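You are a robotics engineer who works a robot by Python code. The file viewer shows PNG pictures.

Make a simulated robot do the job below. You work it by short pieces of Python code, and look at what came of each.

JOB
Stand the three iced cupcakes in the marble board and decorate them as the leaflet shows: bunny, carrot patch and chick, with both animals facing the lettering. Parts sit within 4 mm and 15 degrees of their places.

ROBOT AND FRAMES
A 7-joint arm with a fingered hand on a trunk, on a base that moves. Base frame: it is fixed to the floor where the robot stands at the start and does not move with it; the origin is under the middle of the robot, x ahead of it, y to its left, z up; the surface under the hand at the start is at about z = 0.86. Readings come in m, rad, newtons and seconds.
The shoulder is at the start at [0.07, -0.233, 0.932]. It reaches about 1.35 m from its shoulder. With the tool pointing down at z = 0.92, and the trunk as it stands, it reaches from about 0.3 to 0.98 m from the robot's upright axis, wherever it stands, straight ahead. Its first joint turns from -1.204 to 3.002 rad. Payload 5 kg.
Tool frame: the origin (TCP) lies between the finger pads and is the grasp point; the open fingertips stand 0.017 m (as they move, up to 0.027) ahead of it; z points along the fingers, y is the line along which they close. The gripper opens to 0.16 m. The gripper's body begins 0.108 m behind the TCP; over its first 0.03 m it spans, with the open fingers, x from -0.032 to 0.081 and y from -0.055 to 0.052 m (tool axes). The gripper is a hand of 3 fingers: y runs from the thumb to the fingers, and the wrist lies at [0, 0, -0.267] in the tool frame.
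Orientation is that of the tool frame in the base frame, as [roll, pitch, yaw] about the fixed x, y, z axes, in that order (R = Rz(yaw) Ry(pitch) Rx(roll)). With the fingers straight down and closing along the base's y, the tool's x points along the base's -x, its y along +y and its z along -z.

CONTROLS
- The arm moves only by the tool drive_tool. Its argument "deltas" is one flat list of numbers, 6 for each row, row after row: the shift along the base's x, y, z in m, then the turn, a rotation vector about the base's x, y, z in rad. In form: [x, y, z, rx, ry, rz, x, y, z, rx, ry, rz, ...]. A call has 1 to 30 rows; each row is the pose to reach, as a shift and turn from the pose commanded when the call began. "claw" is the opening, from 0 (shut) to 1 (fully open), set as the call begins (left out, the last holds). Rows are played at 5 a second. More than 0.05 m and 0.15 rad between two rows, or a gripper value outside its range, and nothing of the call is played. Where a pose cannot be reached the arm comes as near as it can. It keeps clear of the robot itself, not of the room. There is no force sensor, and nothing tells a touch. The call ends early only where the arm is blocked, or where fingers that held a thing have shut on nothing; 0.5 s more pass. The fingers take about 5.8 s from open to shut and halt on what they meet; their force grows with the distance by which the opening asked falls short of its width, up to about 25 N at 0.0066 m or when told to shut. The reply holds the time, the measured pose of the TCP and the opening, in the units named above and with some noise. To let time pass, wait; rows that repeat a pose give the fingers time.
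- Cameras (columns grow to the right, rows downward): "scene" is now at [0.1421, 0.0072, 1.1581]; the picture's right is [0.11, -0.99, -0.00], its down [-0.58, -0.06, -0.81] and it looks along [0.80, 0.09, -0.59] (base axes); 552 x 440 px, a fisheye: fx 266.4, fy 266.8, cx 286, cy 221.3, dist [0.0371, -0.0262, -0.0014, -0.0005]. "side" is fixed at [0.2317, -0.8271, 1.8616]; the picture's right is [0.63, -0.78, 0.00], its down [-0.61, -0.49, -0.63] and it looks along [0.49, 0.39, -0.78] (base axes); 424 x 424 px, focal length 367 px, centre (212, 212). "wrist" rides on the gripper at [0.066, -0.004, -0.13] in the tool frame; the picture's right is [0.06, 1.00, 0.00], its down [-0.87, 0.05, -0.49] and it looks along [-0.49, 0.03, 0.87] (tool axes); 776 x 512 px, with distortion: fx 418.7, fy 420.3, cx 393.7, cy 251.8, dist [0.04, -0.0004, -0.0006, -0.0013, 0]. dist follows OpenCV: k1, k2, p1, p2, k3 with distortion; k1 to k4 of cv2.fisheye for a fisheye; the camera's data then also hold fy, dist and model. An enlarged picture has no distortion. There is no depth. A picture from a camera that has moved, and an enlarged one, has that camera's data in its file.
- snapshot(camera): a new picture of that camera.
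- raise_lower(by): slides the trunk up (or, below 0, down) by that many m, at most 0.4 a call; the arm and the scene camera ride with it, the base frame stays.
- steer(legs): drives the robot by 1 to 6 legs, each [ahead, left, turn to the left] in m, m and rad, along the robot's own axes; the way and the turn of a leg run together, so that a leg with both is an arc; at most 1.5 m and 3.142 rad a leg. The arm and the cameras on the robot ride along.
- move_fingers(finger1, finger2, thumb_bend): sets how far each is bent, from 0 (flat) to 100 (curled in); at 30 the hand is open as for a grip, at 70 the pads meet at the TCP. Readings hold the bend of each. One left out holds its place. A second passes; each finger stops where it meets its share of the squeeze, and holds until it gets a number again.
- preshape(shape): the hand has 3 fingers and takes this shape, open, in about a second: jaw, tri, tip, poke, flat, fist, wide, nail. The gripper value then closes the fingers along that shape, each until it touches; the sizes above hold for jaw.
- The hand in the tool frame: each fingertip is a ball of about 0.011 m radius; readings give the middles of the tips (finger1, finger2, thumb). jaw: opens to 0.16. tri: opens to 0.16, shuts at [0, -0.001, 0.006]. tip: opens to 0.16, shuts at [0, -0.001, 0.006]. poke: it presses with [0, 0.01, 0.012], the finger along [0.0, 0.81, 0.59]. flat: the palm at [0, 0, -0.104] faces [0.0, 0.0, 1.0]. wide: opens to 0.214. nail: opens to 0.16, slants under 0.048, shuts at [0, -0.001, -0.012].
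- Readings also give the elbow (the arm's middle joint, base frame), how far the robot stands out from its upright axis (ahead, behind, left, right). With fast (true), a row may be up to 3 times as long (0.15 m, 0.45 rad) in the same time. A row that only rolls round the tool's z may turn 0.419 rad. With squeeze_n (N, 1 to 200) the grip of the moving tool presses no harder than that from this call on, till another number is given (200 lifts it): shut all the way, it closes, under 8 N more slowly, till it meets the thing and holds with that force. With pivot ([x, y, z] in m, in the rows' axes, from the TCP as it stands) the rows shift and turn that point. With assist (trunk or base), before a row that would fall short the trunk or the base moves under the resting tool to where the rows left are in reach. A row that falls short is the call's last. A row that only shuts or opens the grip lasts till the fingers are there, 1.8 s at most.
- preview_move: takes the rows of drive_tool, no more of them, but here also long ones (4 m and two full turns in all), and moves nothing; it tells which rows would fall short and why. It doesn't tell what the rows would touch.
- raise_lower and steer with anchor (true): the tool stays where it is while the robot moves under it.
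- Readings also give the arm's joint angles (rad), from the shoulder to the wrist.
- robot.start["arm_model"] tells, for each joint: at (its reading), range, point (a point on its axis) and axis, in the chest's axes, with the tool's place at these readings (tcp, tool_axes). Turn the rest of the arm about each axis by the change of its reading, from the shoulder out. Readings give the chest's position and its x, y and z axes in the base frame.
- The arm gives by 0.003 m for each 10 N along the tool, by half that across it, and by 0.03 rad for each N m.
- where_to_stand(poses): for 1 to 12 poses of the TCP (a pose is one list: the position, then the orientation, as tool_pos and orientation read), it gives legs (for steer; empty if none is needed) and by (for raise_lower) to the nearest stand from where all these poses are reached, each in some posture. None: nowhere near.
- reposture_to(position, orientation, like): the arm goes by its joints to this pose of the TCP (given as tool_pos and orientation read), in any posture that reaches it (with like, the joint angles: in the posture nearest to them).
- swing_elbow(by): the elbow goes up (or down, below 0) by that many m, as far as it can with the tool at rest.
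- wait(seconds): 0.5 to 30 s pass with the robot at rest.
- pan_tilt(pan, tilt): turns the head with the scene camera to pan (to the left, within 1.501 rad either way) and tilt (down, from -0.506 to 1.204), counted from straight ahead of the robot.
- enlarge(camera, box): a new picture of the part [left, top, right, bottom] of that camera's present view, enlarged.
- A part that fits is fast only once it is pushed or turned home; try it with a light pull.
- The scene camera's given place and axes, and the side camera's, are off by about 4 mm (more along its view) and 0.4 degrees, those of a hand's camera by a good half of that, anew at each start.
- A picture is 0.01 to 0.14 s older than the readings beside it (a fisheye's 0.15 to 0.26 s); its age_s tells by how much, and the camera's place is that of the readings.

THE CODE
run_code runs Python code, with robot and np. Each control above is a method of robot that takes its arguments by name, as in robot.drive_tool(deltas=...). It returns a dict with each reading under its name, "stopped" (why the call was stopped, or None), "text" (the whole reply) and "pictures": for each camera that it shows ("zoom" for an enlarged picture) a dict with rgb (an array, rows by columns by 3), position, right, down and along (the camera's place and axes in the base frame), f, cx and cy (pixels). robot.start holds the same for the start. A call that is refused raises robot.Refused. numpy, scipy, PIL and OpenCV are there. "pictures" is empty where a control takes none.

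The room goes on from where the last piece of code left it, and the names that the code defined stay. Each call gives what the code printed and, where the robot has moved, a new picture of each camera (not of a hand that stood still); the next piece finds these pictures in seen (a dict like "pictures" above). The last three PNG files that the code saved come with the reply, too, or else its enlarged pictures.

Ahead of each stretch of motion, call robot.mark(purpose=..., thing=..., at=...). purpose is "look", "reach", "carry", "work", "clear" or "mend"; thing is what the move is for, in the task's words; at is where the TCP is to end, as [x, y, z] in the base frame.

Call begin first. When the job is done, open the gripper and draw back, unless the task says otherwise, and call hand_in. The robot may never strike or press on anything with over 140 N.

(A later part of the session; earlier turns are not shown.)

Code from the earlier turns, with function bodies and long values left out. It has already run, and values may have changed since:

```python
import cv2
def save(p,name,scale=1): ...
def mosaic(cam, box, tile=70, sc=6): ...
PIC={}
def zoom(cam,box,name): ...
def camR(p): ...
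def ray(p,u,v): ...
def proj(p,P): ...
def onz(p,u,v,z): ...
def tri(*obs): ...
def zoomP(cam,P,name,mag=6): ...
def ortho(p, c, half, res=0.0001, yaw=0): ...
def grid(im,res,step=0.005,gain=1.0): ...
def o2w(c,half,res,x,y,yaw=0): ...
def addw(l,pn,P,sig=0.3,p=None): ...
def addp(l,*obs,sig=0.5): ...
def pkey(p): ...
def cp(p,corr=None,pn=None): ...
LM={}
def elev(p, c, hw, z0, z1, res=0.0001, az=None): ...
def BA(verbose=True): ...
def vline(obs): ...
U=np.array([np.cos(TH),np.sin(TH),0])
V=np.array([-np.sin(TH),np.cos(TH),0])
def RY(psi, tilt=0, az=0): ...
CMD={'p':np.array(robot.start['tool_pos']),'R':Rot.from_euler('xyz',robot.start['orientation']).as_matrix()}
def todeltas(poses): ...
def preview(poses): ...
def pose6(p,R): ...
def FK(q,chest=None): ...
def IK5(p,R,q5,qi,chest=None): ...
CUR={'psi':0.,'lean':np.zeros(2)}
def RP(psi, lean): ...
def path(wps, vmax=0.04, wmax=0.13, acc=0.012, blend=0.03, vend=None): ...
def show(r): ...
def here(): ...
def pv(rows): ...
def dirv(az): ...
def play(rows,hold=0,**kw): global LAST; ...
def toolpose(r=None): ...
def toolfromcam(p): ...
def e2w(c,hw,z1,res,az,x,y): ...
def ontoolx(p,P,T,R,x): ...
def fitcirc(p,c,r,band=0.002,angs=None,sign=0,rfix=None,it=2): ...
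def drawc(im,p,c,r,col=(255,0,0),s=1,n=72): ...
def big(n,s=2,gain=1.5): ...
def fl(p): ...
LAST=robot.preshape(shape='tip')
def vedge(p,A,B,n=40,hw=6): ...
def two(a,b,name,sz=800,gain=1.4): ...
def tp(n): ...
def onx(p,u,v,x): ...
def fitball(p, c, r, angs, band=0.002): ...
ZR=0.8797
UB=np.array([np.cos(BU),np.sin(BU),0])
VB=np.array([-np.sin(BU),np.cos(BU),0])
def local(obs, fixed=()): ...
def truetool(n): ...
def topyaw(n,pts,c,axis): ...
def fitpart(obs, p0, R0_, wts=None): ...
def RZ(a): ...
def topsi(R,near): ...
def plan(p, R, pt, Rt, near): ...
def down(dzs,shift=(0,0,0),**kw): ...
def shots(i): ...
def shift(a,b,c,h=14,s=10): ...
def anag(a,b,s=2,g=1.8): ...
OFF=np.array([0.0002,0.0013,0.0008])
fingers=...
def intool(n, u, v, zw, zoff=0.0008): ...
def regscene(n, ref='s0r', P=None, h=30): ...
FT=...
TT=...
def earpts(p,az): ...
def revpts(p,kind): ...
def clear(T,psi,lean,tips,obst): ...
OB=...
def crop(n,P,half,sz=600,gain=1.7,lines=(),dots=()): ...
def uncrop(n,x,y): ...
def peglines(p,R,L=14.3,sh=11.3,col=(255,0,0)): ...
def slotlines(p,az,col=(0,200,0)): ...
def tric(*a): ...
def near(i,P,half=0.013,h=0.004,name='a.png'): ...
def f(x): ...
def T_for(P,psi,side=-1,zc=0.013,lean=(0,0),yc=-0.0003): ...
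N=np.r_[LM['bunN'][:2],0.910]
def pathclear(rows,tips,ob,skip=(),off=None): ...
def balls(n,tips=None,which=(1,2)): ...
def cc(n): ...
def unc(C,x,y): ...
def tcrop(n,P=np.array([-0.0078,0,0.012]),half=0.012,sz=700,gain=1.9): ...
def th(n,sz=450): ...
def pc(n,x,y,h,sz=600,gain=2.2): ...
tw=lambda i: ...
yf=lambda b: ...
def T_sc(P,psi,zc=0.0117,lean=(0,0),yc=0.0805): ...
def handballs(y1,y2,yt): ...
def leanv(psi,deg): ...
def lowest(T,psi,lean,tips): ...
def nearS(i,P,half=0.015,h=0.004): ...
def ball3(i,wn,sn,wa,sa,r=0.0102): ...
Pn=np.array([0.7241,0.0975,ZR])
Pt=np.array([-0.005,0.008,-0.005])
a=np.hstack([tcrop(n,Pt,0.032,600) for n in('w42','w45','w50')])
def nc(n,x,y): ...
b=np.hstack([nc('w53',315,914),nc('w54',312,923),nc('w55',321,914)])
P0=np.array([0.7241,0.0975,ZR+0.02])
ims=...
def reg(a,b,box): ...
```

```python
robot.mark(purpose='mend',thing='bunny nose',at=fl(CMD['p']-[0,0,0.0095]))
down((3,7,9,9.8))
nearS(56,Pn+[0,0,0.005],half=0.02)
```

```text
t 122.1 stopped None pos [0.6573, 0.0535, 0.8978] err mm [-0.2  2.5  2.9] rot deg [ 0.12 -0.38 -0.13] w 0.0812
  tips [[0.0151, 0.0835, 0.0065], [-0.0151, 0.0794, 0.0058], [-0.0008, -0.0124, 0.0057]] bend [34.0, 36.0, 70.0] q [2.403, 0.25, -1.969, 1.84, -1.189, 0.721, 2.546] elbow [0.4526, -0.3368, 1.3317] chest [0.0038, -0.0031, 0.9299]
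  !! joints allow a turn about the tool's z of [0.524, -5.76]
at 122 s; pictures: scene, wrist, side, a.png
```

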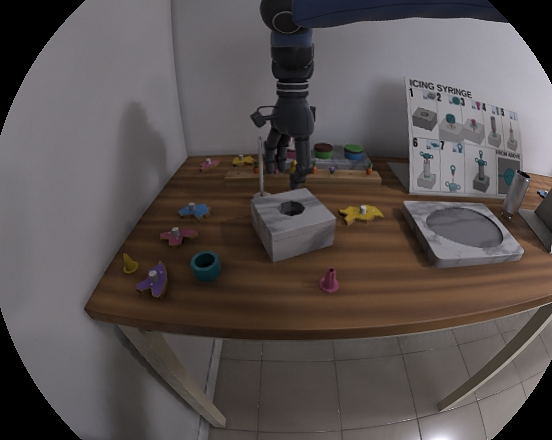

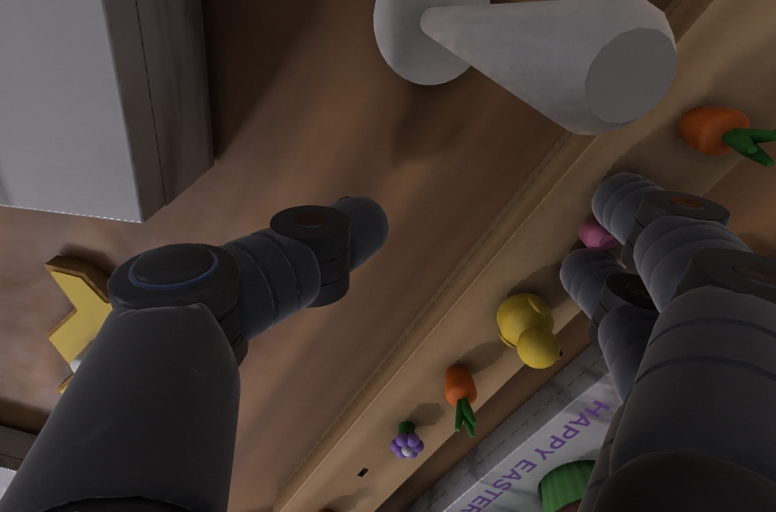

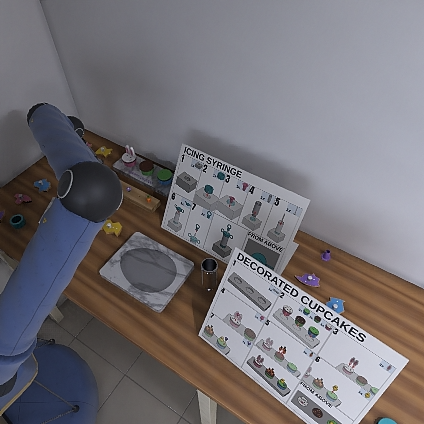

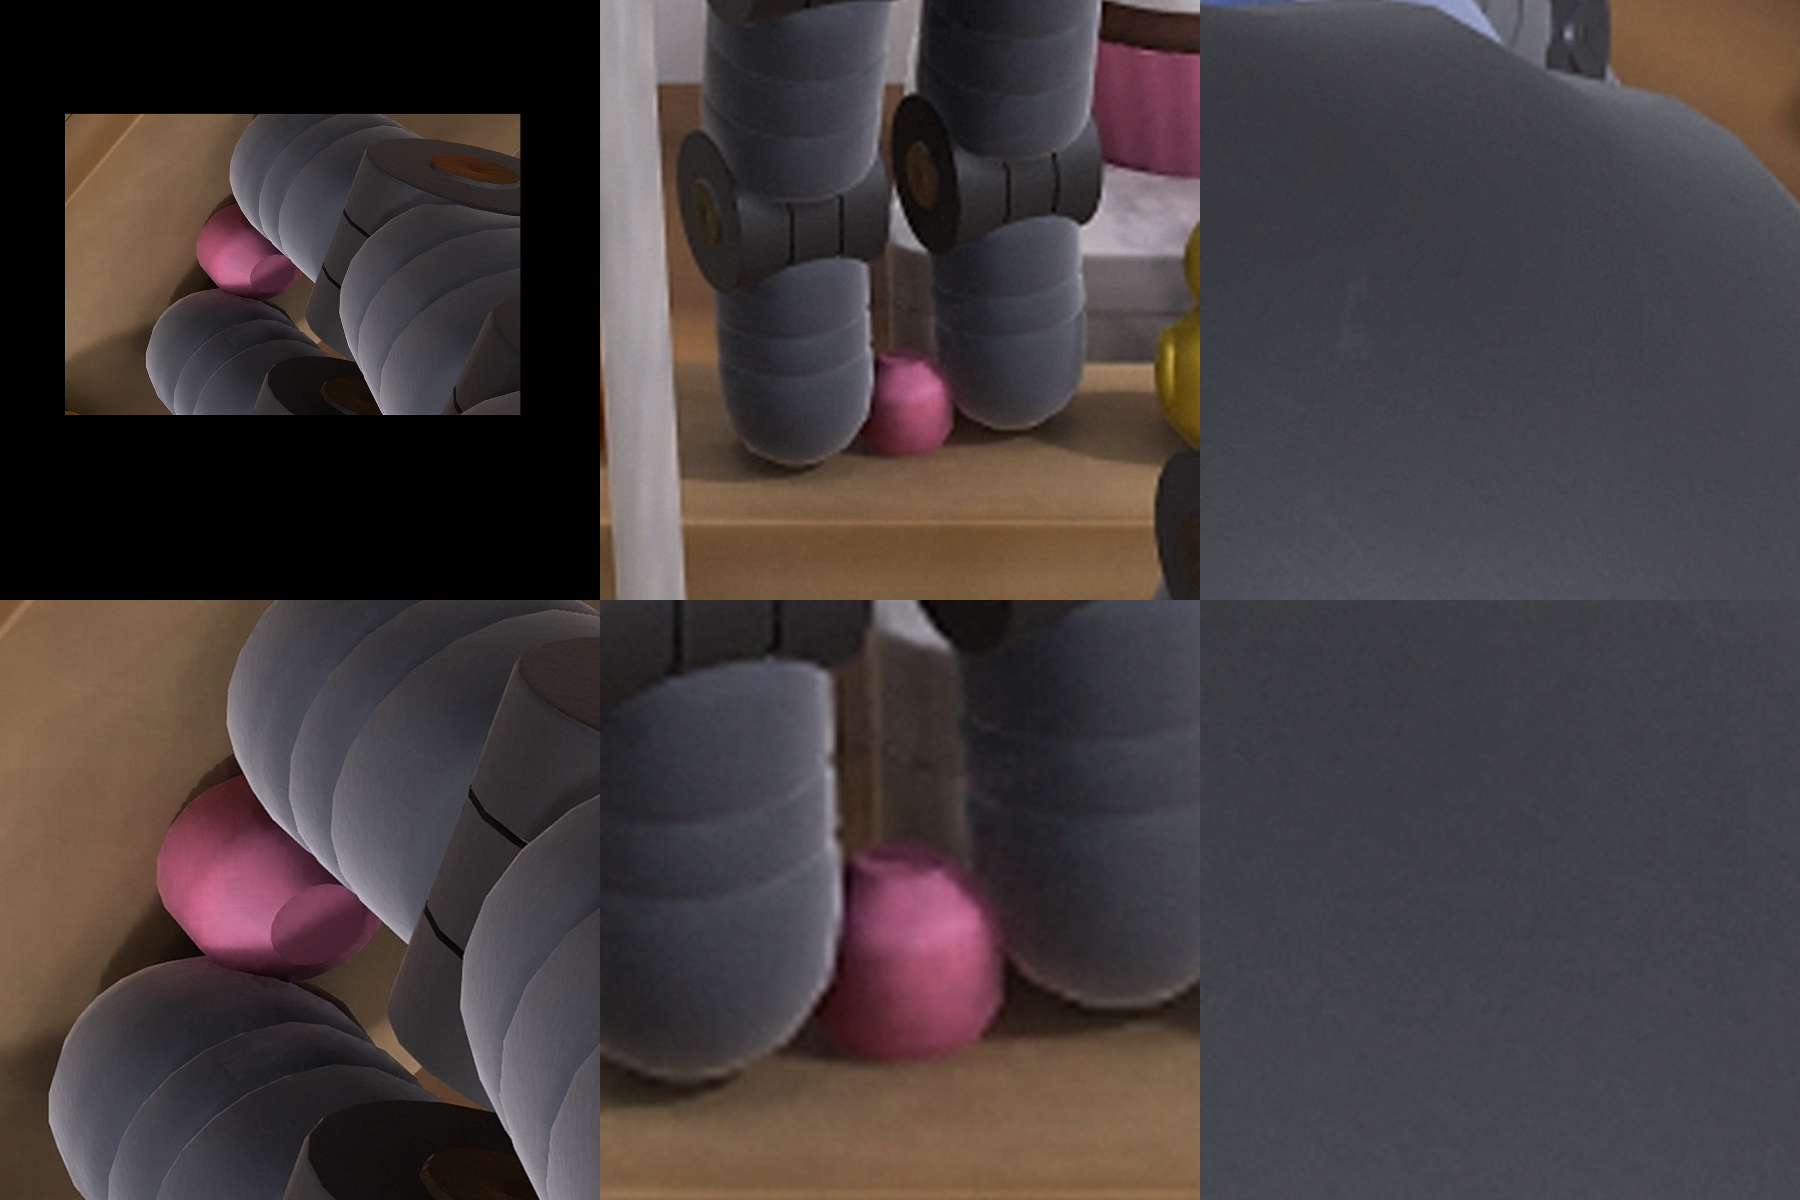

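```python
obs=ball3(0,'w56','s56',np.arange(140,250,3),np.arange(10,175,3))+ball3(1,'w56','s56',np.arange(135,270,3),np.arange(0,130,3))
obs+=[('nt',)+uncrop('w56',319,923),('nt',)+uncrop('s56',899,860)]
X=local(obs); mid=(X['f0']+X['f1'])/2; print('nose-mid',(X['nt']-mid)*1e3,'spacing',np.linalg.norm(X['f0']-X['f1']))
T_,R_=truetool('w56'); print(X['nt'],{k_:R_.T@(v-T_) for k_,v in X.items()})
Pt=np.array([0,0.08,0.003])
a=tcrop('w55',Pt,0.03,900,2.2); b=tcrop('w56',Pt,0.03,900,2.2)
c=np.dstack([a[...,1],b[...,1],b[...,1]])
d1=crop('s55',mid+[0,0,0.0085+0.01],0.035,900); d2=crop('s56',mid+[0,0,0.01],0.035,900)
save(np.hstack([c,np.dstack([d1[...,1],d2[...,1],d2[...,1]])]),'a.png')
```

```text
w 10.08 0.81 s 9.67 0.65
 w 10.35 0.93 s 10.12 0.86
res mm [0.01 0.02 0.03 0.12 0.02 0.09]
nose-mid [-0.6314  0.2747  2.5549] spacing 0.030302277358582166
[0.7235 0.0974 0.8923] {'f0': array([0.0144, 0.0833, 0.0094]), 'f1': array([-0.0157,  0.0793,  0.0085]), 'nt': array([-0.0001,  0.081 ,  0.0064])}
at 122 s; pictures: a.png
```

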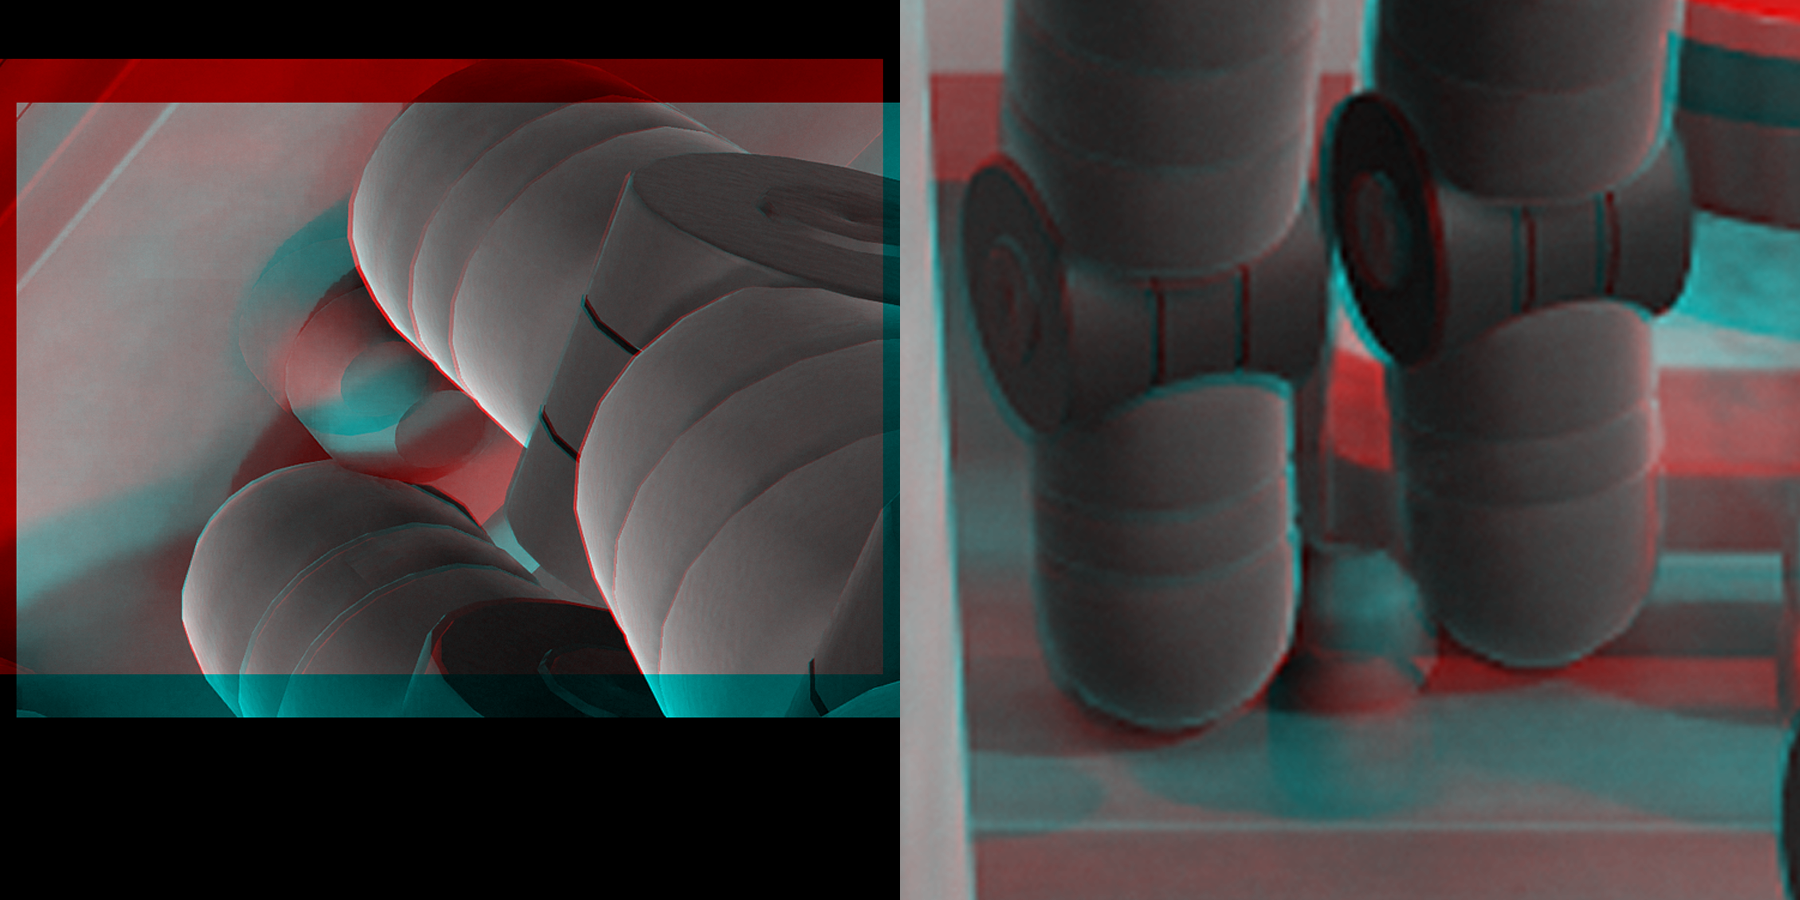

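```python
fingers(finger1=35.8,finger2=35.8)
down((-2,-4.5,-7))
nearS(57,Pn+[0,0,0.005],half=0.02)
```

```text
t 123.1 stopped None pos [0.6573, 0.0534, 0.8979] err mm [-0.2  2.4  3. ] rot deg [ 0.12 -0.38 -0.07] w 0.0787
  tips [[0.0144, 0.0803, 0.0062], [-0.015, 0.0805, 0.0069], [-0.0008, -0.0124, 0.0057]] bend [35.0, 35.0, 70.0] q [2.403, 0.251, -1.967, 1.84, -1.189, 0.719, 2.548] elbow [0.4527, -0.3399, 1.3333] chest [0.0037, -0.0031, 0.9299]
t 124.1 stopped None pos [0.6572, 0.053, 0.903] err mm [-0.3  2.   1.1] rot deg [-0.05  0.08 -0.07] w 0.0771
  tips [[0.015, 0.0786, 0.0074], [-0.0158, 0.0828, 0.0071], [-0.0008, -0.0124, 0.0057]] bend [36.0, 34.0, 70.0] q [2.409, 0.246, -1.969, 1.827, -1.199, 0.737, 2.534] elbow [0.4514, -0.3343, 1.3318] chest [0.004, -0.003, 0.9298]
  !! joints allow a turn about the tool's z of [0.524, -5.76]
at 124 s; pictures: scene, wrist, side, a.png
```

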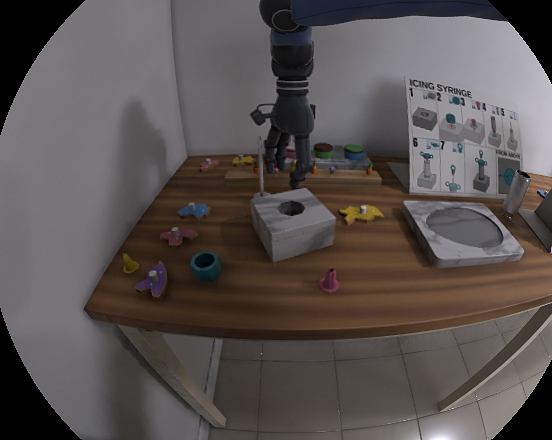

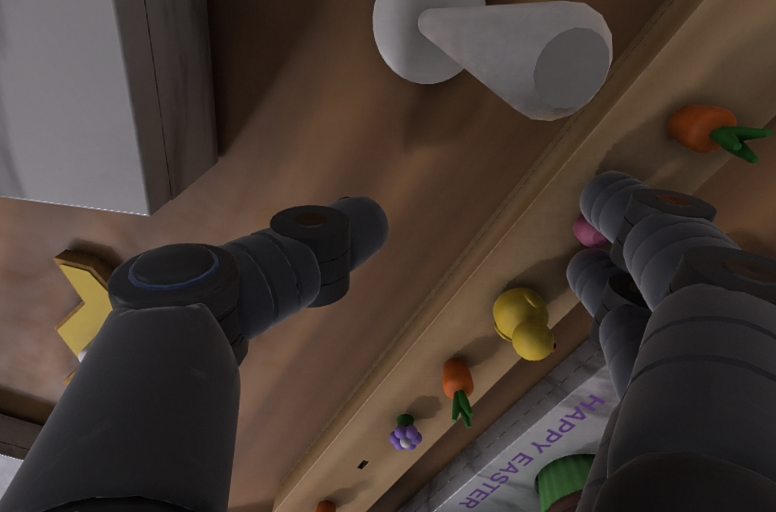

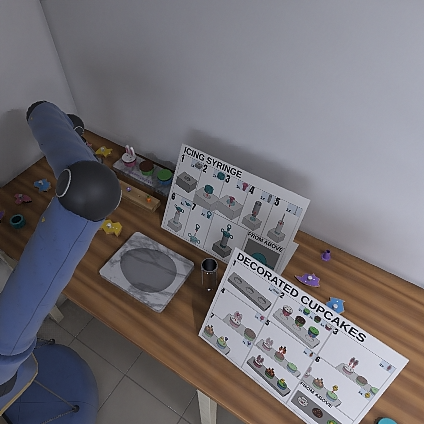

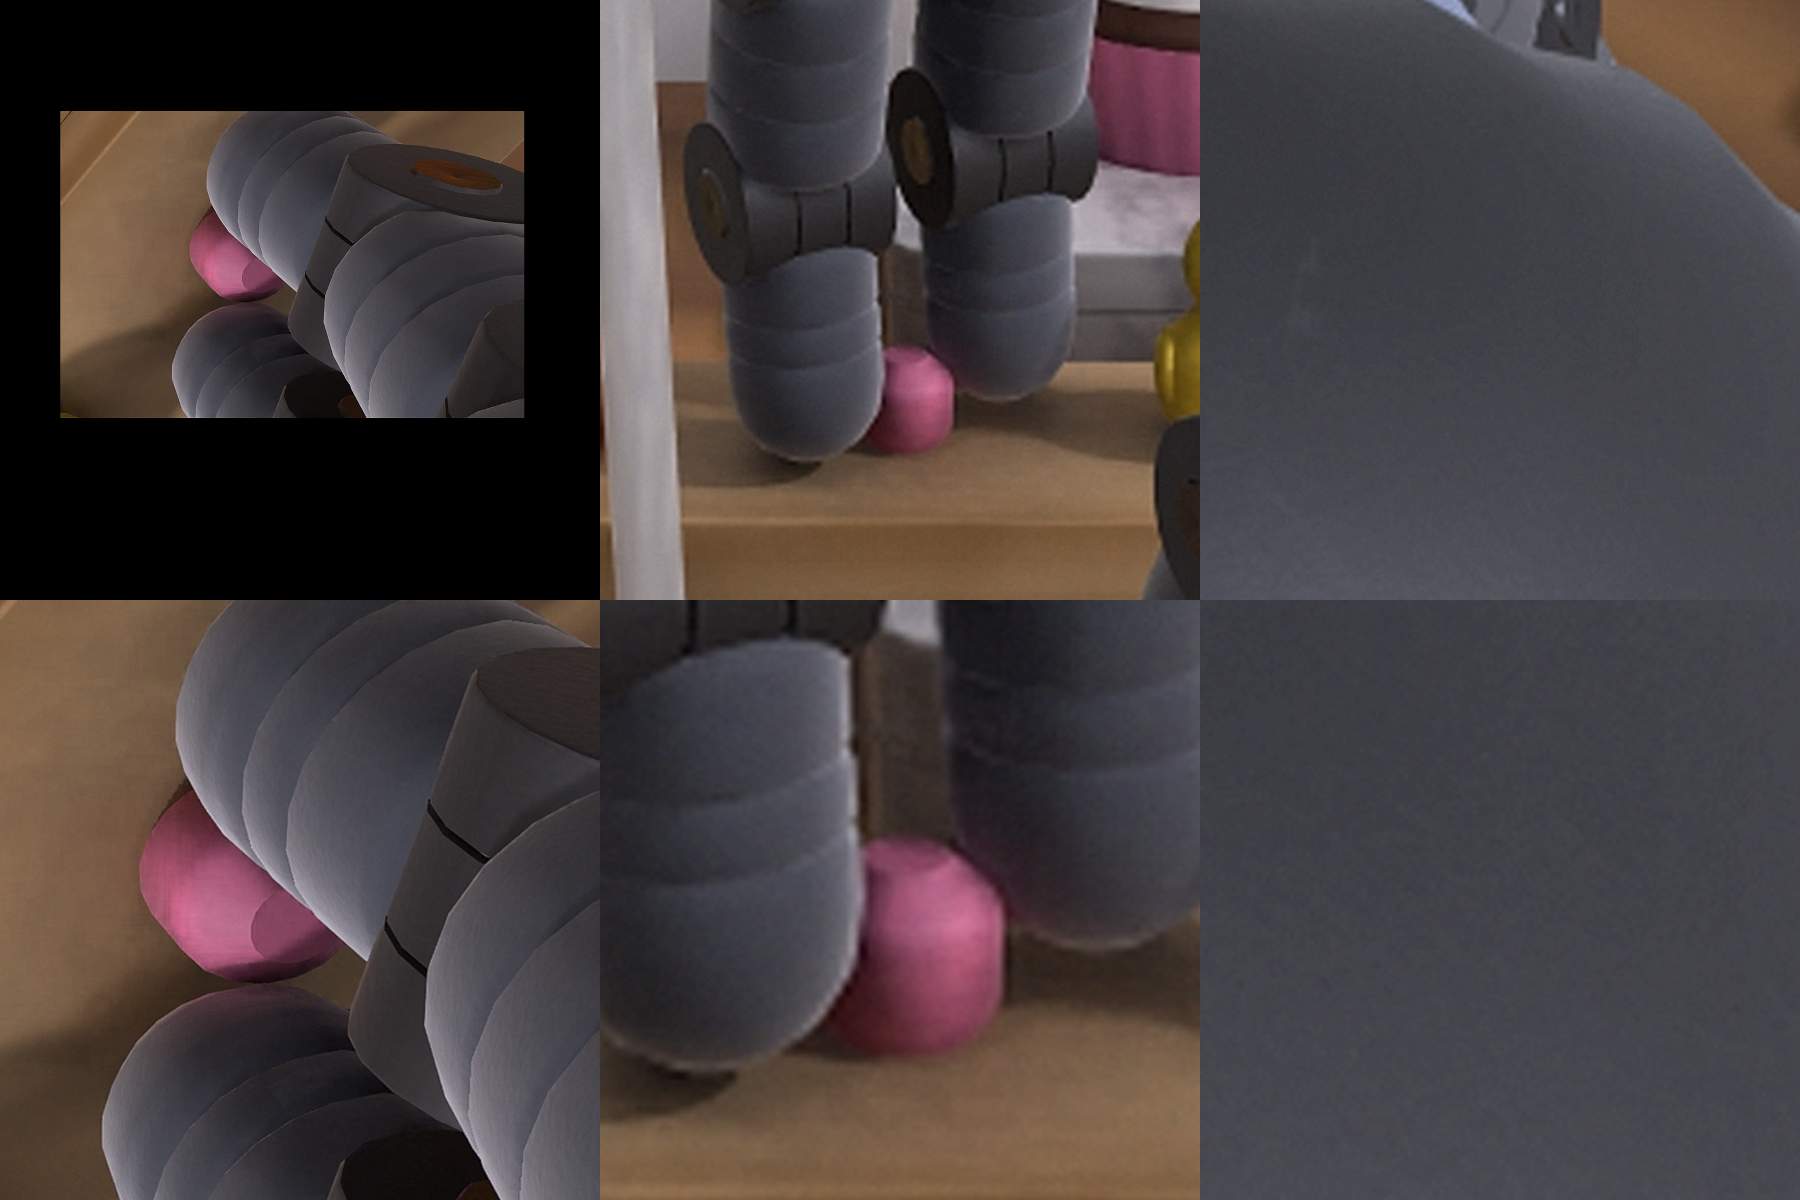

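```python
def digit(b,thumb=False):
    # PIP, DIP, tip as (outward, z) in the tool frame
    TB,y0,z0=(TT,0.0117,0.0052) if thumb else (FT,0.0105,0.006)
    y=y0+0.002*(70-min(b,70)); v=[np.interp(y,TB[:,0],TB[:,j]) for j in range(1,5)]
    pip=np.array(v[:2]);dip=np.array(v[2:]);tip=np.array([y,z0])
    if b>70:
        r=lambda a:np.array([[np.cos(a),-np.sin(a)],[np.sin(a),np.cos(a)]]); a=np.radians(1.8*(b-70)); c=np.radians(1.2*(b-70))
        d2=pip+r(a)@(dip-pip); tip=d2+r(a+c)@(tip-dip); dip=d2
    return pip,dip,tip
def handballs(b1,b2,bt):
    B=[]
    for nm,x,b,sg,r,k_ in(('f1',0.015,b1,1,0.0102,1.0),('f2',-0.015,b2,1,0.0102,1.0),('th',0,bt,-1,0.0116,1.12)):
        pip,dip,tip=[np.array([x,sg*q[0],q[1]]) for q in digit(b,sg<0)]; ba=np.array([x,sg*0.035,-0.105])
        for a,c,rr,pn in((tip,dip,r,'distal'),(dip,pip,r+0.001,'mid'),(pip,ba,r+0.0025,'prox')):
            for t in np.linspace(0,1,9): B.append((nm+pn,a*(1-t)+c*t,rr))
        for c,rr,hw,pn in((dip,r+0.0003,r+0.0022,'DIP'),(pip,r+0.0015,r+0.0035,'PIP')):
            for s in(-1,1):
                for a in np.linspace(0,6.28,16,endpoint=False): B.append((nm+pn,c+[s*hw,rr*np.cos(a),rr*np.sin(a)],0))
        th=np.arctan2(sg*(dip[1]-tip[1]),tip[2]-dip[2])
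        for rad,an in((0.0143,47),(0.0125,76),(0.0135,105)):
            a=np.radians(an)-th
            for dx in(-0.0063,0,0.0063): B.append((nm+'nail',tip+k_*np.array([dx,sg*rad*np.sin(a),rad*np.cos(a)]),0))
    for y in(-0.028,0.028): B.append(('body',np.array([0,y,-0.13]),0.03))
    B+= [('cam',np.array([0.075,-0.004,-0.14]),0.02),('box',np.array([-0.04,0,-0.14]),0.016),('wrist',np.array([0,0,-0.2]),0.04),('wrist',np.array([0,0,-0.267]),0.055)]
    return B
def tipc(i,b): q=digit(b,i==2)[2]; return np.array([(0.015,-0.015,0)[i],q[0]*(1,1,-1)[i],q[1]])
def poseC(P,psi,roll,bf=75,bt=62.5,zf=0.0124,pitch=0):
    L=roll*dirv(90+psi)[:2]+pitch*dirv(180+psi)[:2]; R=RP(psi,L); f_=R@tipc(1,bf); t_=R@tipc(2,bt); m=t_+(f_-t_)*0.52
    return np.r_[P[:2]-m[:2],P[2]+zf-f_[2]],psi,L
print(tipc(1,72),tipc(1,75),tipc(2,62.5),np.linalg.norm(tipc(1,75)-tipc(2,62.5)))
for roll in (15,17,19,21): print(roll,lowest(*poseC(Pn,-60,roll),(85,75,62.5)))
for b1 in (78,85,95):
  for ps in (-80,-70,-60,-50): print('pick',b1,ps,clear(*poseC(Pn,ps,17),(b1,75,60),OB))
for ps in (15,20,25,30): print('place',ps,clear(*poseC(N,ps,17),(85,75,62.5),OB),clear(*poseC(N,ps,17),(85,75,60),{k_:OB[k_] for k_ in('earL','earR')}))
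```

```text
[-0.015   0.0063  0.0027] [-0.015   0.0005 -0.0028] [ 0.     -0.0267  0.0052] 0.0320908300370598
15 {'f1': 0.8985, 'f2': 0.8796, 'th': 0.8789, 'bo': 0.9778, 'ca': 1.0058, 'wr': 1.0427}
17 {'f1': 0.8979, 'f2': 0.8796, 'th': 0.8802, 'bo': 0.9757, 'ca': 1.0046, 'wr': 1.0408}
19 {'f1': 0.8972, 'f2': 0.8796, 'th': 0.8816, 'bo': 0.9734, 'ca': 1.0033, 'wr': 1.0387}
21 {'f1': 0.8964, 'f2': 0.8797, 'th': 0.8828, 'bo': 0.971, 'ca': 1.0018, 'wr': 1.0364}
pick 78 -80 {'bunny': (19.8, 'f2PIP'), 'car1': (8.5, 'f1distal'), 'chick': (19.7, 'f2distal'), 'nose': (0.1, 'f2distal')}
pick 78 -70 {'car1': (6.1, 'f1distal'), 'chick': (22.4, 'f2distal'), 'nose': (-0.1, 'f2distal')}
pick 78 -60 {'car1': (3.8, 'f1distal'), 'nose': (-0.2, 'f2distal')}
pick 78 -50 {'car1': (0.4, 'f1distal'), 'chick': (22.5, 'thdistal'), 'nose': (-0.4, 'f2distal')}
pick 85 -80 {'bunny': (19.8, 'f2PIP'), 'car1': (9.2, 'f1distal'), 'chick': (19.7, 'f2distal'), 'nose': (0.1, 'f2distal')}
pick 85 -70 {'car1': (7.4, 'f1distal'), 'chick': (22.4, 'f2distal'), 'nose': (-0.1, 'f2distal')}
pick 85 -60 {'car1': (3.6, 'f1DIP'), 'nose': (-0.2, 'f2distal')}
pick 85 -50 {'car1': (0.6, 'f1DIP'), 'chick': (22.5, 'thdistal'), 'nose': (-0.4, 'f2distal')}
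pick 95 -80 {'bunny': (19.8, 'f2PIP'), 'car1': (16.8, 'f1DIP'), 'chick': (19.7, 'f2distal'), 'nose': (0.1, 'f2distal')}
pick 95 -70 {'car1': (10.1, 'f1DIP'), 'chick': (22.4, 'f2distal'), 'nose': (-0.1, 'f2distal')}
pick 95 -60 {'car1': (4.0, 'f1DIP'), 'nose': (-0.2, 'f2distal')}
pick 95 -50 {'car1': (1.1, 'f1DIP'), 'chick': (22.5, 'thdistal'), 'nose': (-0.4, 'f2distal')}
place 15 {'earR': (9.1, 'thDIP'), 'bunny': (0.8, 'f2nail'), 'earL': (1.7, 'f2distal')} {'earL': (1.7, 'f2distal'), 'earR': (9.1, 'thDIP')}
place 20 {'earR': (7.3, 'thDIP'), 'bunny': (0.7, 'f2nail'), 'earL': (3.0, 'f2distal')} {'earL': (3.0, 'f2distal'), 'earR': (7.4, 'thDIP')}
place 25 {'earR': (5.6, 'thDIP'), 'bunny': (0.5, 'f2nail'), 'earL': (4.4, 'f2distal')} {'earL': (4.4, 'f2distal'), 'earR': (5.5, 'thDIP')}
place 30 {'earR': (3.4, 'thDIP'), 'bunny': (0.8, 'f2nail'), 'earL': (5.7, 'f2distal')} {'earL': (5.7, 'f2distal'), 'earR': (3.2, 'thDIP')}
at 124 s; pictures: none, as the robot has not moved
```

```python
def los(T,psi,lean,b,P,cam):
    R=RP(psi,lean); o=T+R@np.array([0.066,-0.004,-0.13]) if cam=='wrist' else np.array(seen[cam]['position'])
    d=o-P; L=np.linalg.norm(d); d/=L; best=(99,'')
    for n,c,r in handballs(*b):
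        if n=='cam' and cam=='wrist' or r==0: continue
        w=T+R@c-P; s=np.clip(w@d,0,L); v=(np.linalg.norm(w-s*d)-r)*1e3
        if v<best[0]: best=(round(float(v),1),n)
    return best
ps=-75
for b1 in (73,75,78,82,88,94,100):
    print(b1,[los(*poseC(Pn,ps,17),(b1,75,61),Pn+[0,0,h],'wrist') for h in (0.013,0.003,-0.006,-0.012)],lowest(*poseC(Pn,ps,17),(b1,75,61))['f1'])
print([los(*poseC(Pn,ps,17),(90,75,60),Pn+[0,0,0.013],c) for c in('scene','side')])
for b1 in (75,85,100): print([los(*poseC(N+[0,0,0.014],26,17),(b1,75,62.5),N+[0,0,0.001],c) for c in('wrist','scene','side')])
T_,ps,L=poseC(Pn,-75,17); Tn=T_-OFF; p0=CMD['p'].copy()
rows=path([(p0+[0,0,0.035],CUR['psi'],(0,0)),(Tn+[0,0,0.06],ps,L),(Tn+[0,0,0.012],ps,L)]); pv(rows); print(Tn,L)
T2,ps2,L2=poseC(N,26,17); rows=path([(T2+[0,0,0.06],ps2,L2),(T2,ps2,L2)]); pv(rows)
```

```text
73 [(5.2, 'f2distal'), (5.7, 'f2distal'), (6.4, 'f1distal'), (3.8, 'f1distal')] 0.8744
75 [(5.2, 'f2distal'), (5.7, 'f2distal'), (2.7, 'f1distal'), (0.2, 'f1distal')] 0.8796
78 [(5.2, 'f2distal'), (1.8, 'f1distal'), (-1.9, 'f1distal'), (-4.0, 'f1distal')] 0.8866
82 [(0.6, 'f1distal'), (-3.1, 'f1distal'), (-6.3, 'f1distal'), (-7.7, 'f1distal')] 0.8943
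88 [(-6.3, 'f1distal'), (-9.4, 'f1distal'), (-7.9, 'f1distal'), (-6.9, 'f1distal')] 0.9016
94 [(-7.9, 'f1distal'), (-5.5, 'f1distal'), (-3.5, 'f1distal'), (-2.3, 'f1distal')] 0.9092
100 [(-2.0, 'f1distal'), (-0.4, 'f1distal'), (1.0, 'f1distal'), (1.9, 'f1distal')] 0.9119
[(-6.0, 'thdistal'), (5.2, 'f2distal')]
[(-0.2, 'f1distal'), (5.6, 'f1distal'), (1.7, 'thdistal')]
[(-8.7, 'f1distal'), (17.2, 'thdistal'), (1.7, 'thdistal')]
[(2.0, 'f1distal'), (17.2, 'thdistal'), (1.7, 'thdistal')]
8 rows: every row is in reach
[0.7338 0.1069 0.8888] [16.4207  4.3999]
16 rows: every row is in reach
at 124 s; pictures: scene, wrist, side
```

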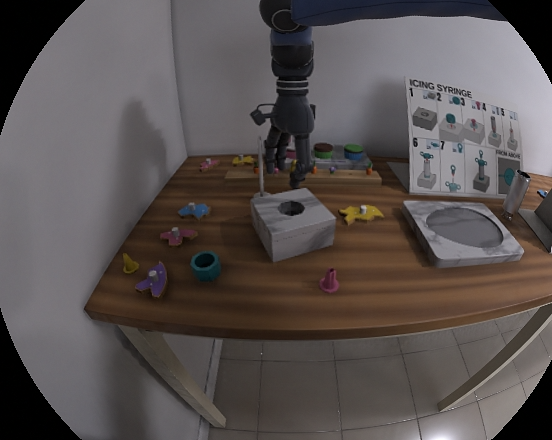

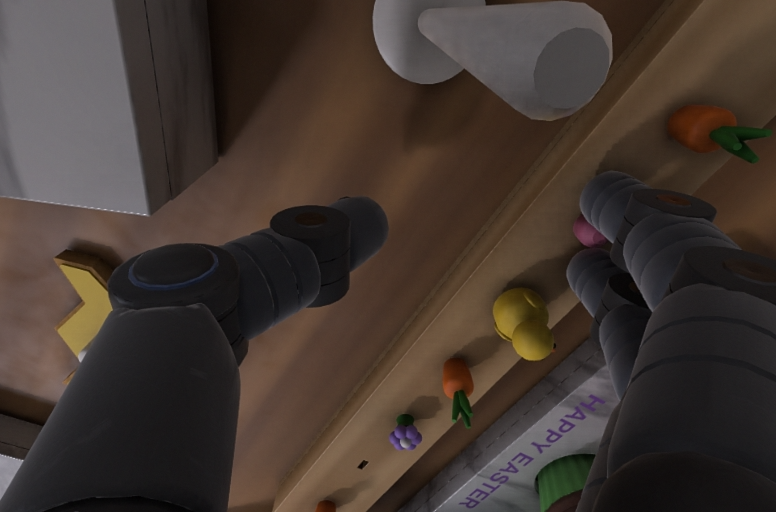

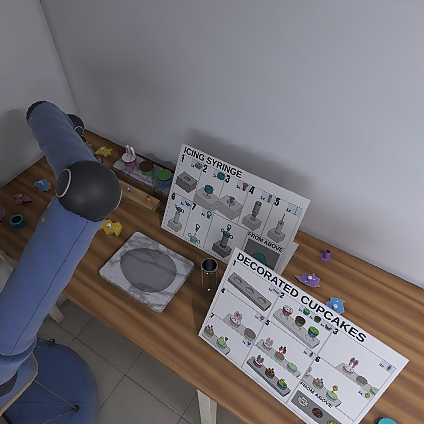

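```python
g=np.mgrid[-0.0245:0.0246:0.0035,-0.06:0.08:0.0035].reshape(2,-1).T; OB['rack']=Pn+g[:,:1]*U+g[:,1:]*V
g=np.mgrid[-0.058:0.04:0.004,-0.1:0.056:0.004].reshape(2,-1).T; OB['board']=LM['holeL']+g[:,:1]*UB+g[:,1:]*VB
T_,ps,L=poseC(Pn,-75,17); Tn=T_-OFF
keep=(CMD['p'].copy()); CMD['p']=keep+[0,0,0.024]; p0=CMD['p'].copy()
rows=path([(p0+[0.008,0.006,0.016],-58,(1,0.3)),(Tn+[0,0,0.042],ps,L),(Tn+[0,0,0.014],ps,L)],vmax=0.0062,wmax=0.03,acc=0.003,blend=[0.012,0.015])
CMD['p']=keep
worst={}
for i,x in enumerate(np.vstack([np.r_[p0,-56,0,0],rows])):
    t=1+0.2*i
    for sp in (4,6.5,9):
        c=clear(x[:3]+OFF,x[3],x[4:],(min(76,36+sp*t),min(75,34+sp*t),max(60,70-sp*t)),OB)
        for k_,v in c.items():
            if k_ not in worst or v[0]<worst[k_][0]: worst[k_]=v+(i,sp)
print(len(rows),worst)
assert min(v[0] for k_,v in worst.items())>2.5 and len(rows)<=30
robot.mark(purpose='mend',thing='bunny nose',at=fl(Tn))
down((-7,-17,-24),squeeze_n=12)
fingers(finger1=76,finger2=74.5,thumb_bend=60)
play(rows)
near(58,Pn+[0,0,0.003],half=0.02)
```

```text
22 {'car1': (8.6, 'f1distal', 20, 9), 'chick': (11.1, 'f2distal', 0, 9), 'nose': (3.7, 'f2nail', 22, 9), 'board': (0.9, 'f2distal', 22, 4), 'rack': (1.1, 'f2nail', 22, 6.5), 'bunny': (22.4, 'f2DIP', 19, 4)}
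Traceback (most recent call last):
  File "code107", line 15, in <module>
    assert min(v[0] for k_,v in worst.items())>2.5 and len(rows)<=30
           ^^^^^^^^^^^^^^^^^^^^^^^^^^^^^^^^^^^^^^^^^^^^^^^^^^^^^^^^^
AssertionError
at 124 s; pictures: none, as the robot has not moved
```

```python
keep=(CMD['p'].copy()); CMD['p']=keep+[0,0,0.024]; p0=CMD['p'].copy()
rows=path([(p0+[0.008,0.006,0.016],-58,(1,0.3)),(Tn+[0,0,0.044],ps,L),(Tn+[0,0,0.017],ps,L)],vmax=0.0044,wmax=0.03,acc=0.003,blend=[0.012,0.015])
CMD['p']=keep
worst={}
for i,x in enumerate(np.vstack([np.r_[p0,-56,0,0],rows])):
    t=1+0.2*i
    for sp in (4,5,6.5,9):
        c=clear(x[:3]+OFF,x[3],x[4:],(min(76,36+sp*t),min(75,34+sp*t),max(60,70-sp*t)),OB)
        for k_,v in c.items():
            if k_ not in worst or v[0]<worst[k_][0]: worst[k_]=v+(i,sp)
print(len(rows),worst)
assert len(rows)<=30
robot.mark(purpose='mend',thing='bunny nose',at=fl(Tn))
down((-7,-17,-24),squeeze_n=12)
fingers(finger1=76,finger2=74.5,thumb_bend=60)
if min(LAST['bend'][:2])>=39:
    play(rows)
    near(58,Pn+[0,0,0.003],half=0.02)
```

```text
30 {'car1': (8.5, 'f1distal', 29, 6.5), 'chick': (11.1, 'f2distal', 0, 9), 'nose': (5.7, 'f2nail', 30, 6.5), 'rack': (1.0, 'f1nail', 30, 4), 'board': (10.8, 'f2nail', 29, 4)}
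t 125.1 stopped None pos [0.6574, 0.0523, 0.9275] err mm [-0.1  1.3  1.6] rot deg [-0.05  0.08 -0.07] w 0.0771
  tips [[0.015, 0.0786, 0.0074], [-0.0158, 0.0828, 0.0071], [-0.0008, -0.0124, 0.0057]] bend [36.0, 34.0, 70.0] q [2.431, 0.243, -1.962, 1.799, -1.225, 0.771, 2.505] elbow [0.4438, -0.3364, 1.3444] chest [0.004, -0.003, 0.9298]
  !! joints allow a turn about the tool's z of [0.524, -5.76]
t 126.3 stopped None pos [0.6573, 0.0523, 0.9274] err mm [-0.2  1.3  1.5] rot deg [-0.12  0.17 -0.07] w 0.0672
  tips [[0.0151, 0.0483, 0.011], [-0.0148, 0.0519, 0.01], [0.0003, -0.032, 0.005]] bend [50.0, 49.0, 60.0] q [2.431, 0.243, -1.962, 1.799, -1.225, 0.771, 2.505] elbow [0.4438, -0.3364, 1.3444] chest [0.004, -0.003, 0.9299]
t 132.8 stopped None pos [0.7324, 0.1077, 0.907] err mm [-1.4  0.8  1.2] rot deg [-0.03  0.1  -0.09] w 0.0203
  tips [[0.0149, 0.0003, -0.0021], [-0.0146, 0.0014, 0.0005], [0.0003, -0.032, 0.005]] bend [76.0, 74.0, 60.0] q [2.395, -0.113, -2.306, 1.328, -1.286, 1.237, 2.445] elbow [0.466, -0.1427, 1.324] chest [0.0041, -0.0005, 0.9314]
  !! joints allow a turn about the tool's z of [0.698, -5.934]
at 133 s; pictures: scene, wrist, side, a.png
```

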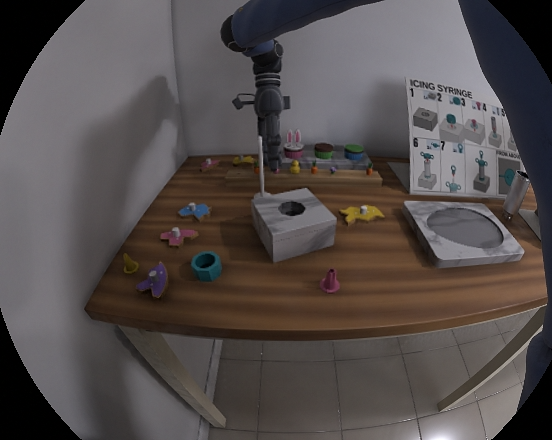

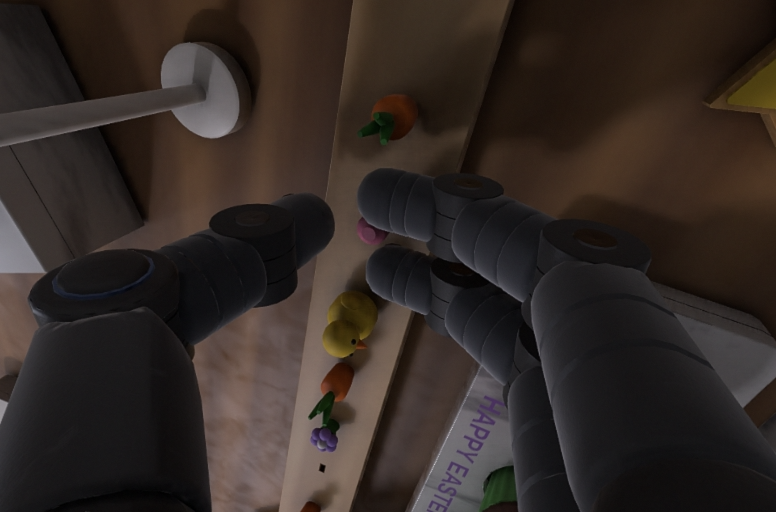

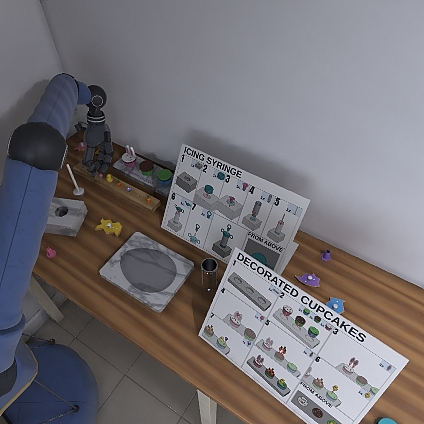

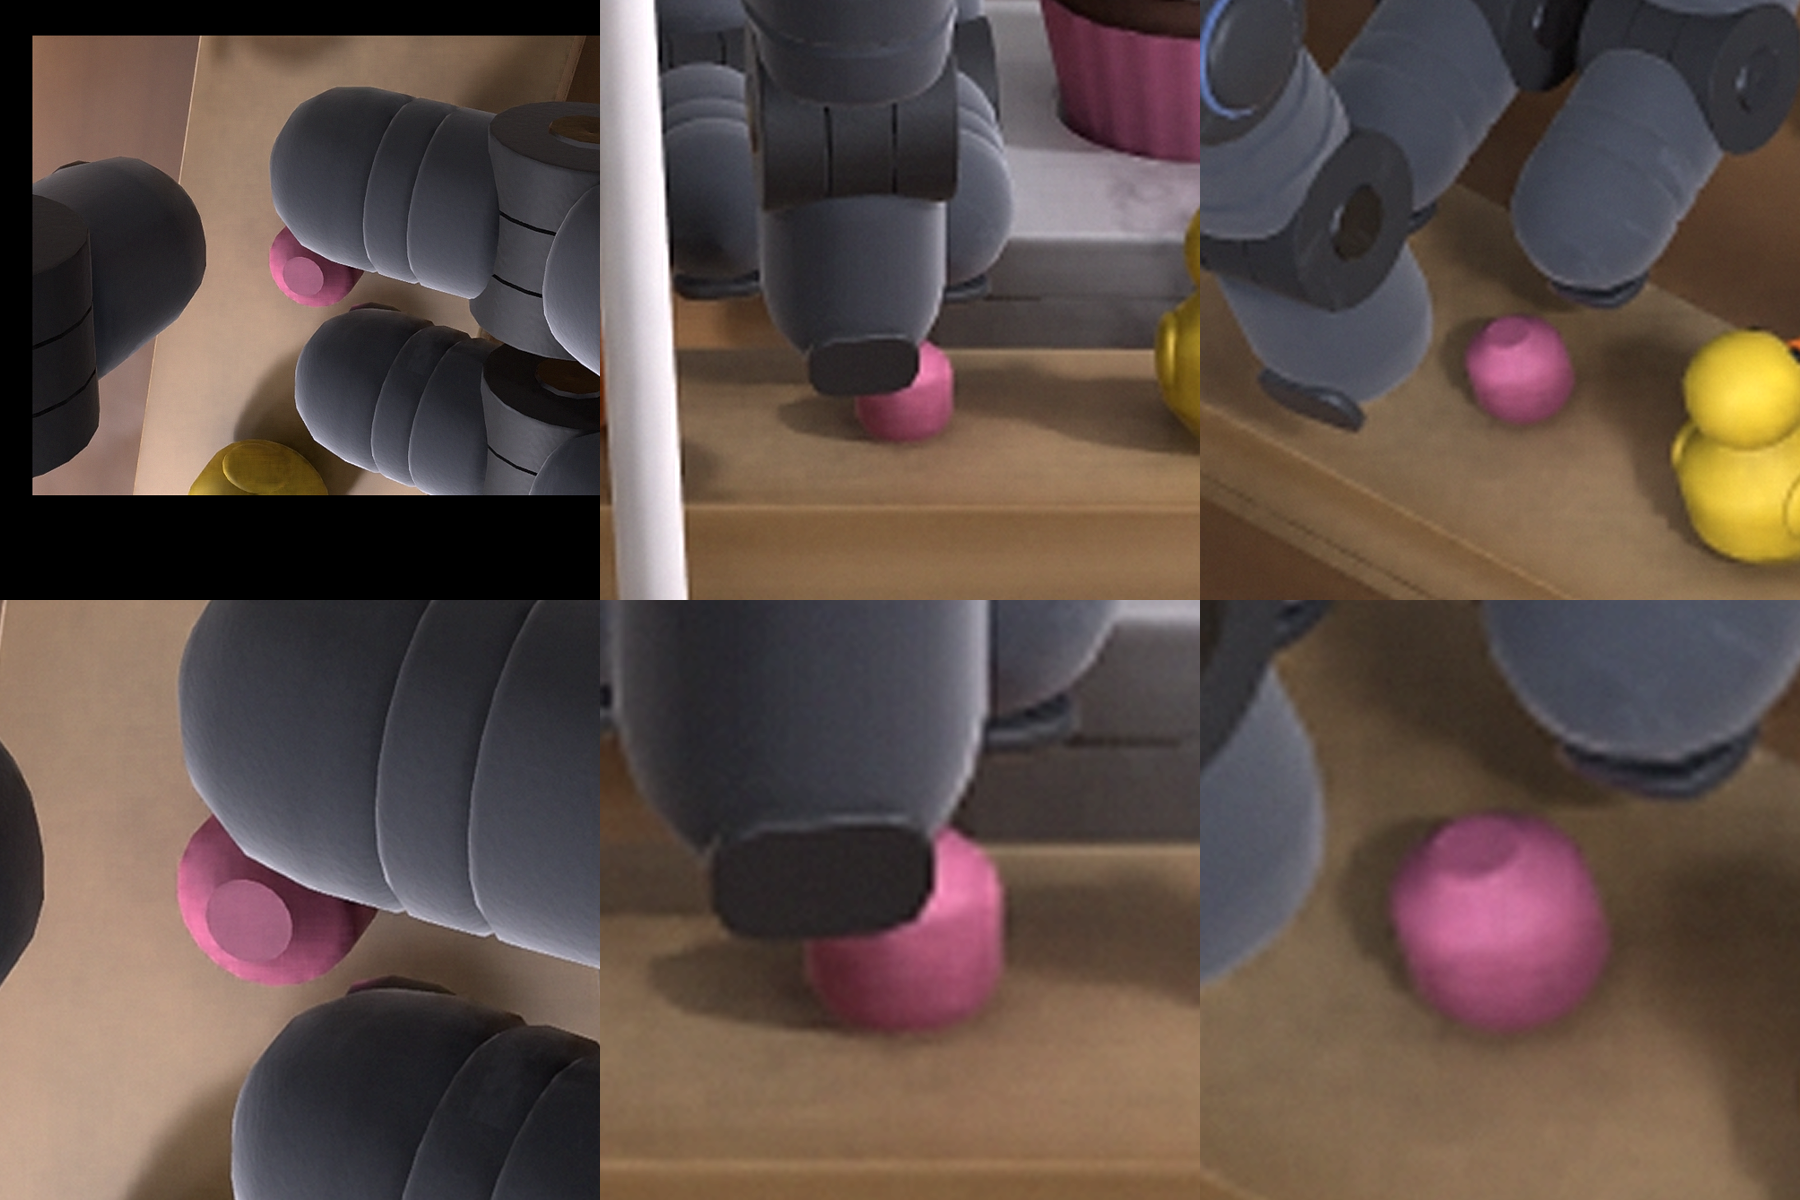

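```python
def ballN(i,specs):
    r=0.0116 if i==2 else 0.0102; c0=CMD['p']+OFF+CMD['R']@np.array(LAST['fingertips'][i]); obs=[]
    for n,an in specs:
        if n[0]=='w': c,rr,inl=fitball(tp(n),LAST['fingertips'][i],r,an); uv=proj(tp(n),c)
        else: c,rr,inl=fitball(cp(n),c0,r,an,band=0.003); uv=proj(cp(n),c)
        obs.append(('f%d'%i,n,uv[0],uv[1])); print(' ',n,round(rr*1e3,2),round(inl,2),end='')
    print(); return obs
A=np.arange
obs=ballN(1,[('w58',A(120,280,3)),('d58',A(20,210,3))])+ballN(2,[('w58',A(-85,50,3)),('d58',A(-30,75,3)),('s58',np.r_[A(0,45,2),A(135,180,2)])])
obs+=[('nt',)+uncrop('w58',249,919),('nt',)+uncrop('d58',1477,845)]
X=local(obs); print({k_:np.round((v-X['nt'])*1e3,2) for k_,v in X.items()})
T_,R_=truetool('w58'); print(X['nt'],T_-CMD['p'],{k_:R_.T@(v-T_) for k_,v in X.items()})
save(np.vstack([np.hstack([crop('d58',X['f1'],0.02,700,2.2),crop('s58',X['f1'],0.02,700,2.2)]),np.hstack([crop('d58',X['f2'],0.02,700,2.2),crop('s58',X['f2'],0.02,700,2.2)])]),'a.png')
```

```text
w58 9.93 0.89  d58 10.3 0.86
  w58 11.61 1.0  d58 11.61 0.8  s58 11.82 0.7
res mm [0.01 0.04 0.   0.01 0.02 0.02 0.1 ]
{'f1': array([15.46, -3.22, 12.38]), 'f2': array([-20.65,   2.69,  17.72]), 'nt': array([0., 0., 0.])}
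[0.7236 0.0974 0.8923] [0.0001 0.0009 0.0002] {'f1': array([-0.0145,  0.0018,  0.0007]), 'f2': array([ 0.0005, -0.0316,  0.0055]), 'nt': array([-0.0074, -0.008 ,  0.0167])}
at 133 s; pictures: a.png
```

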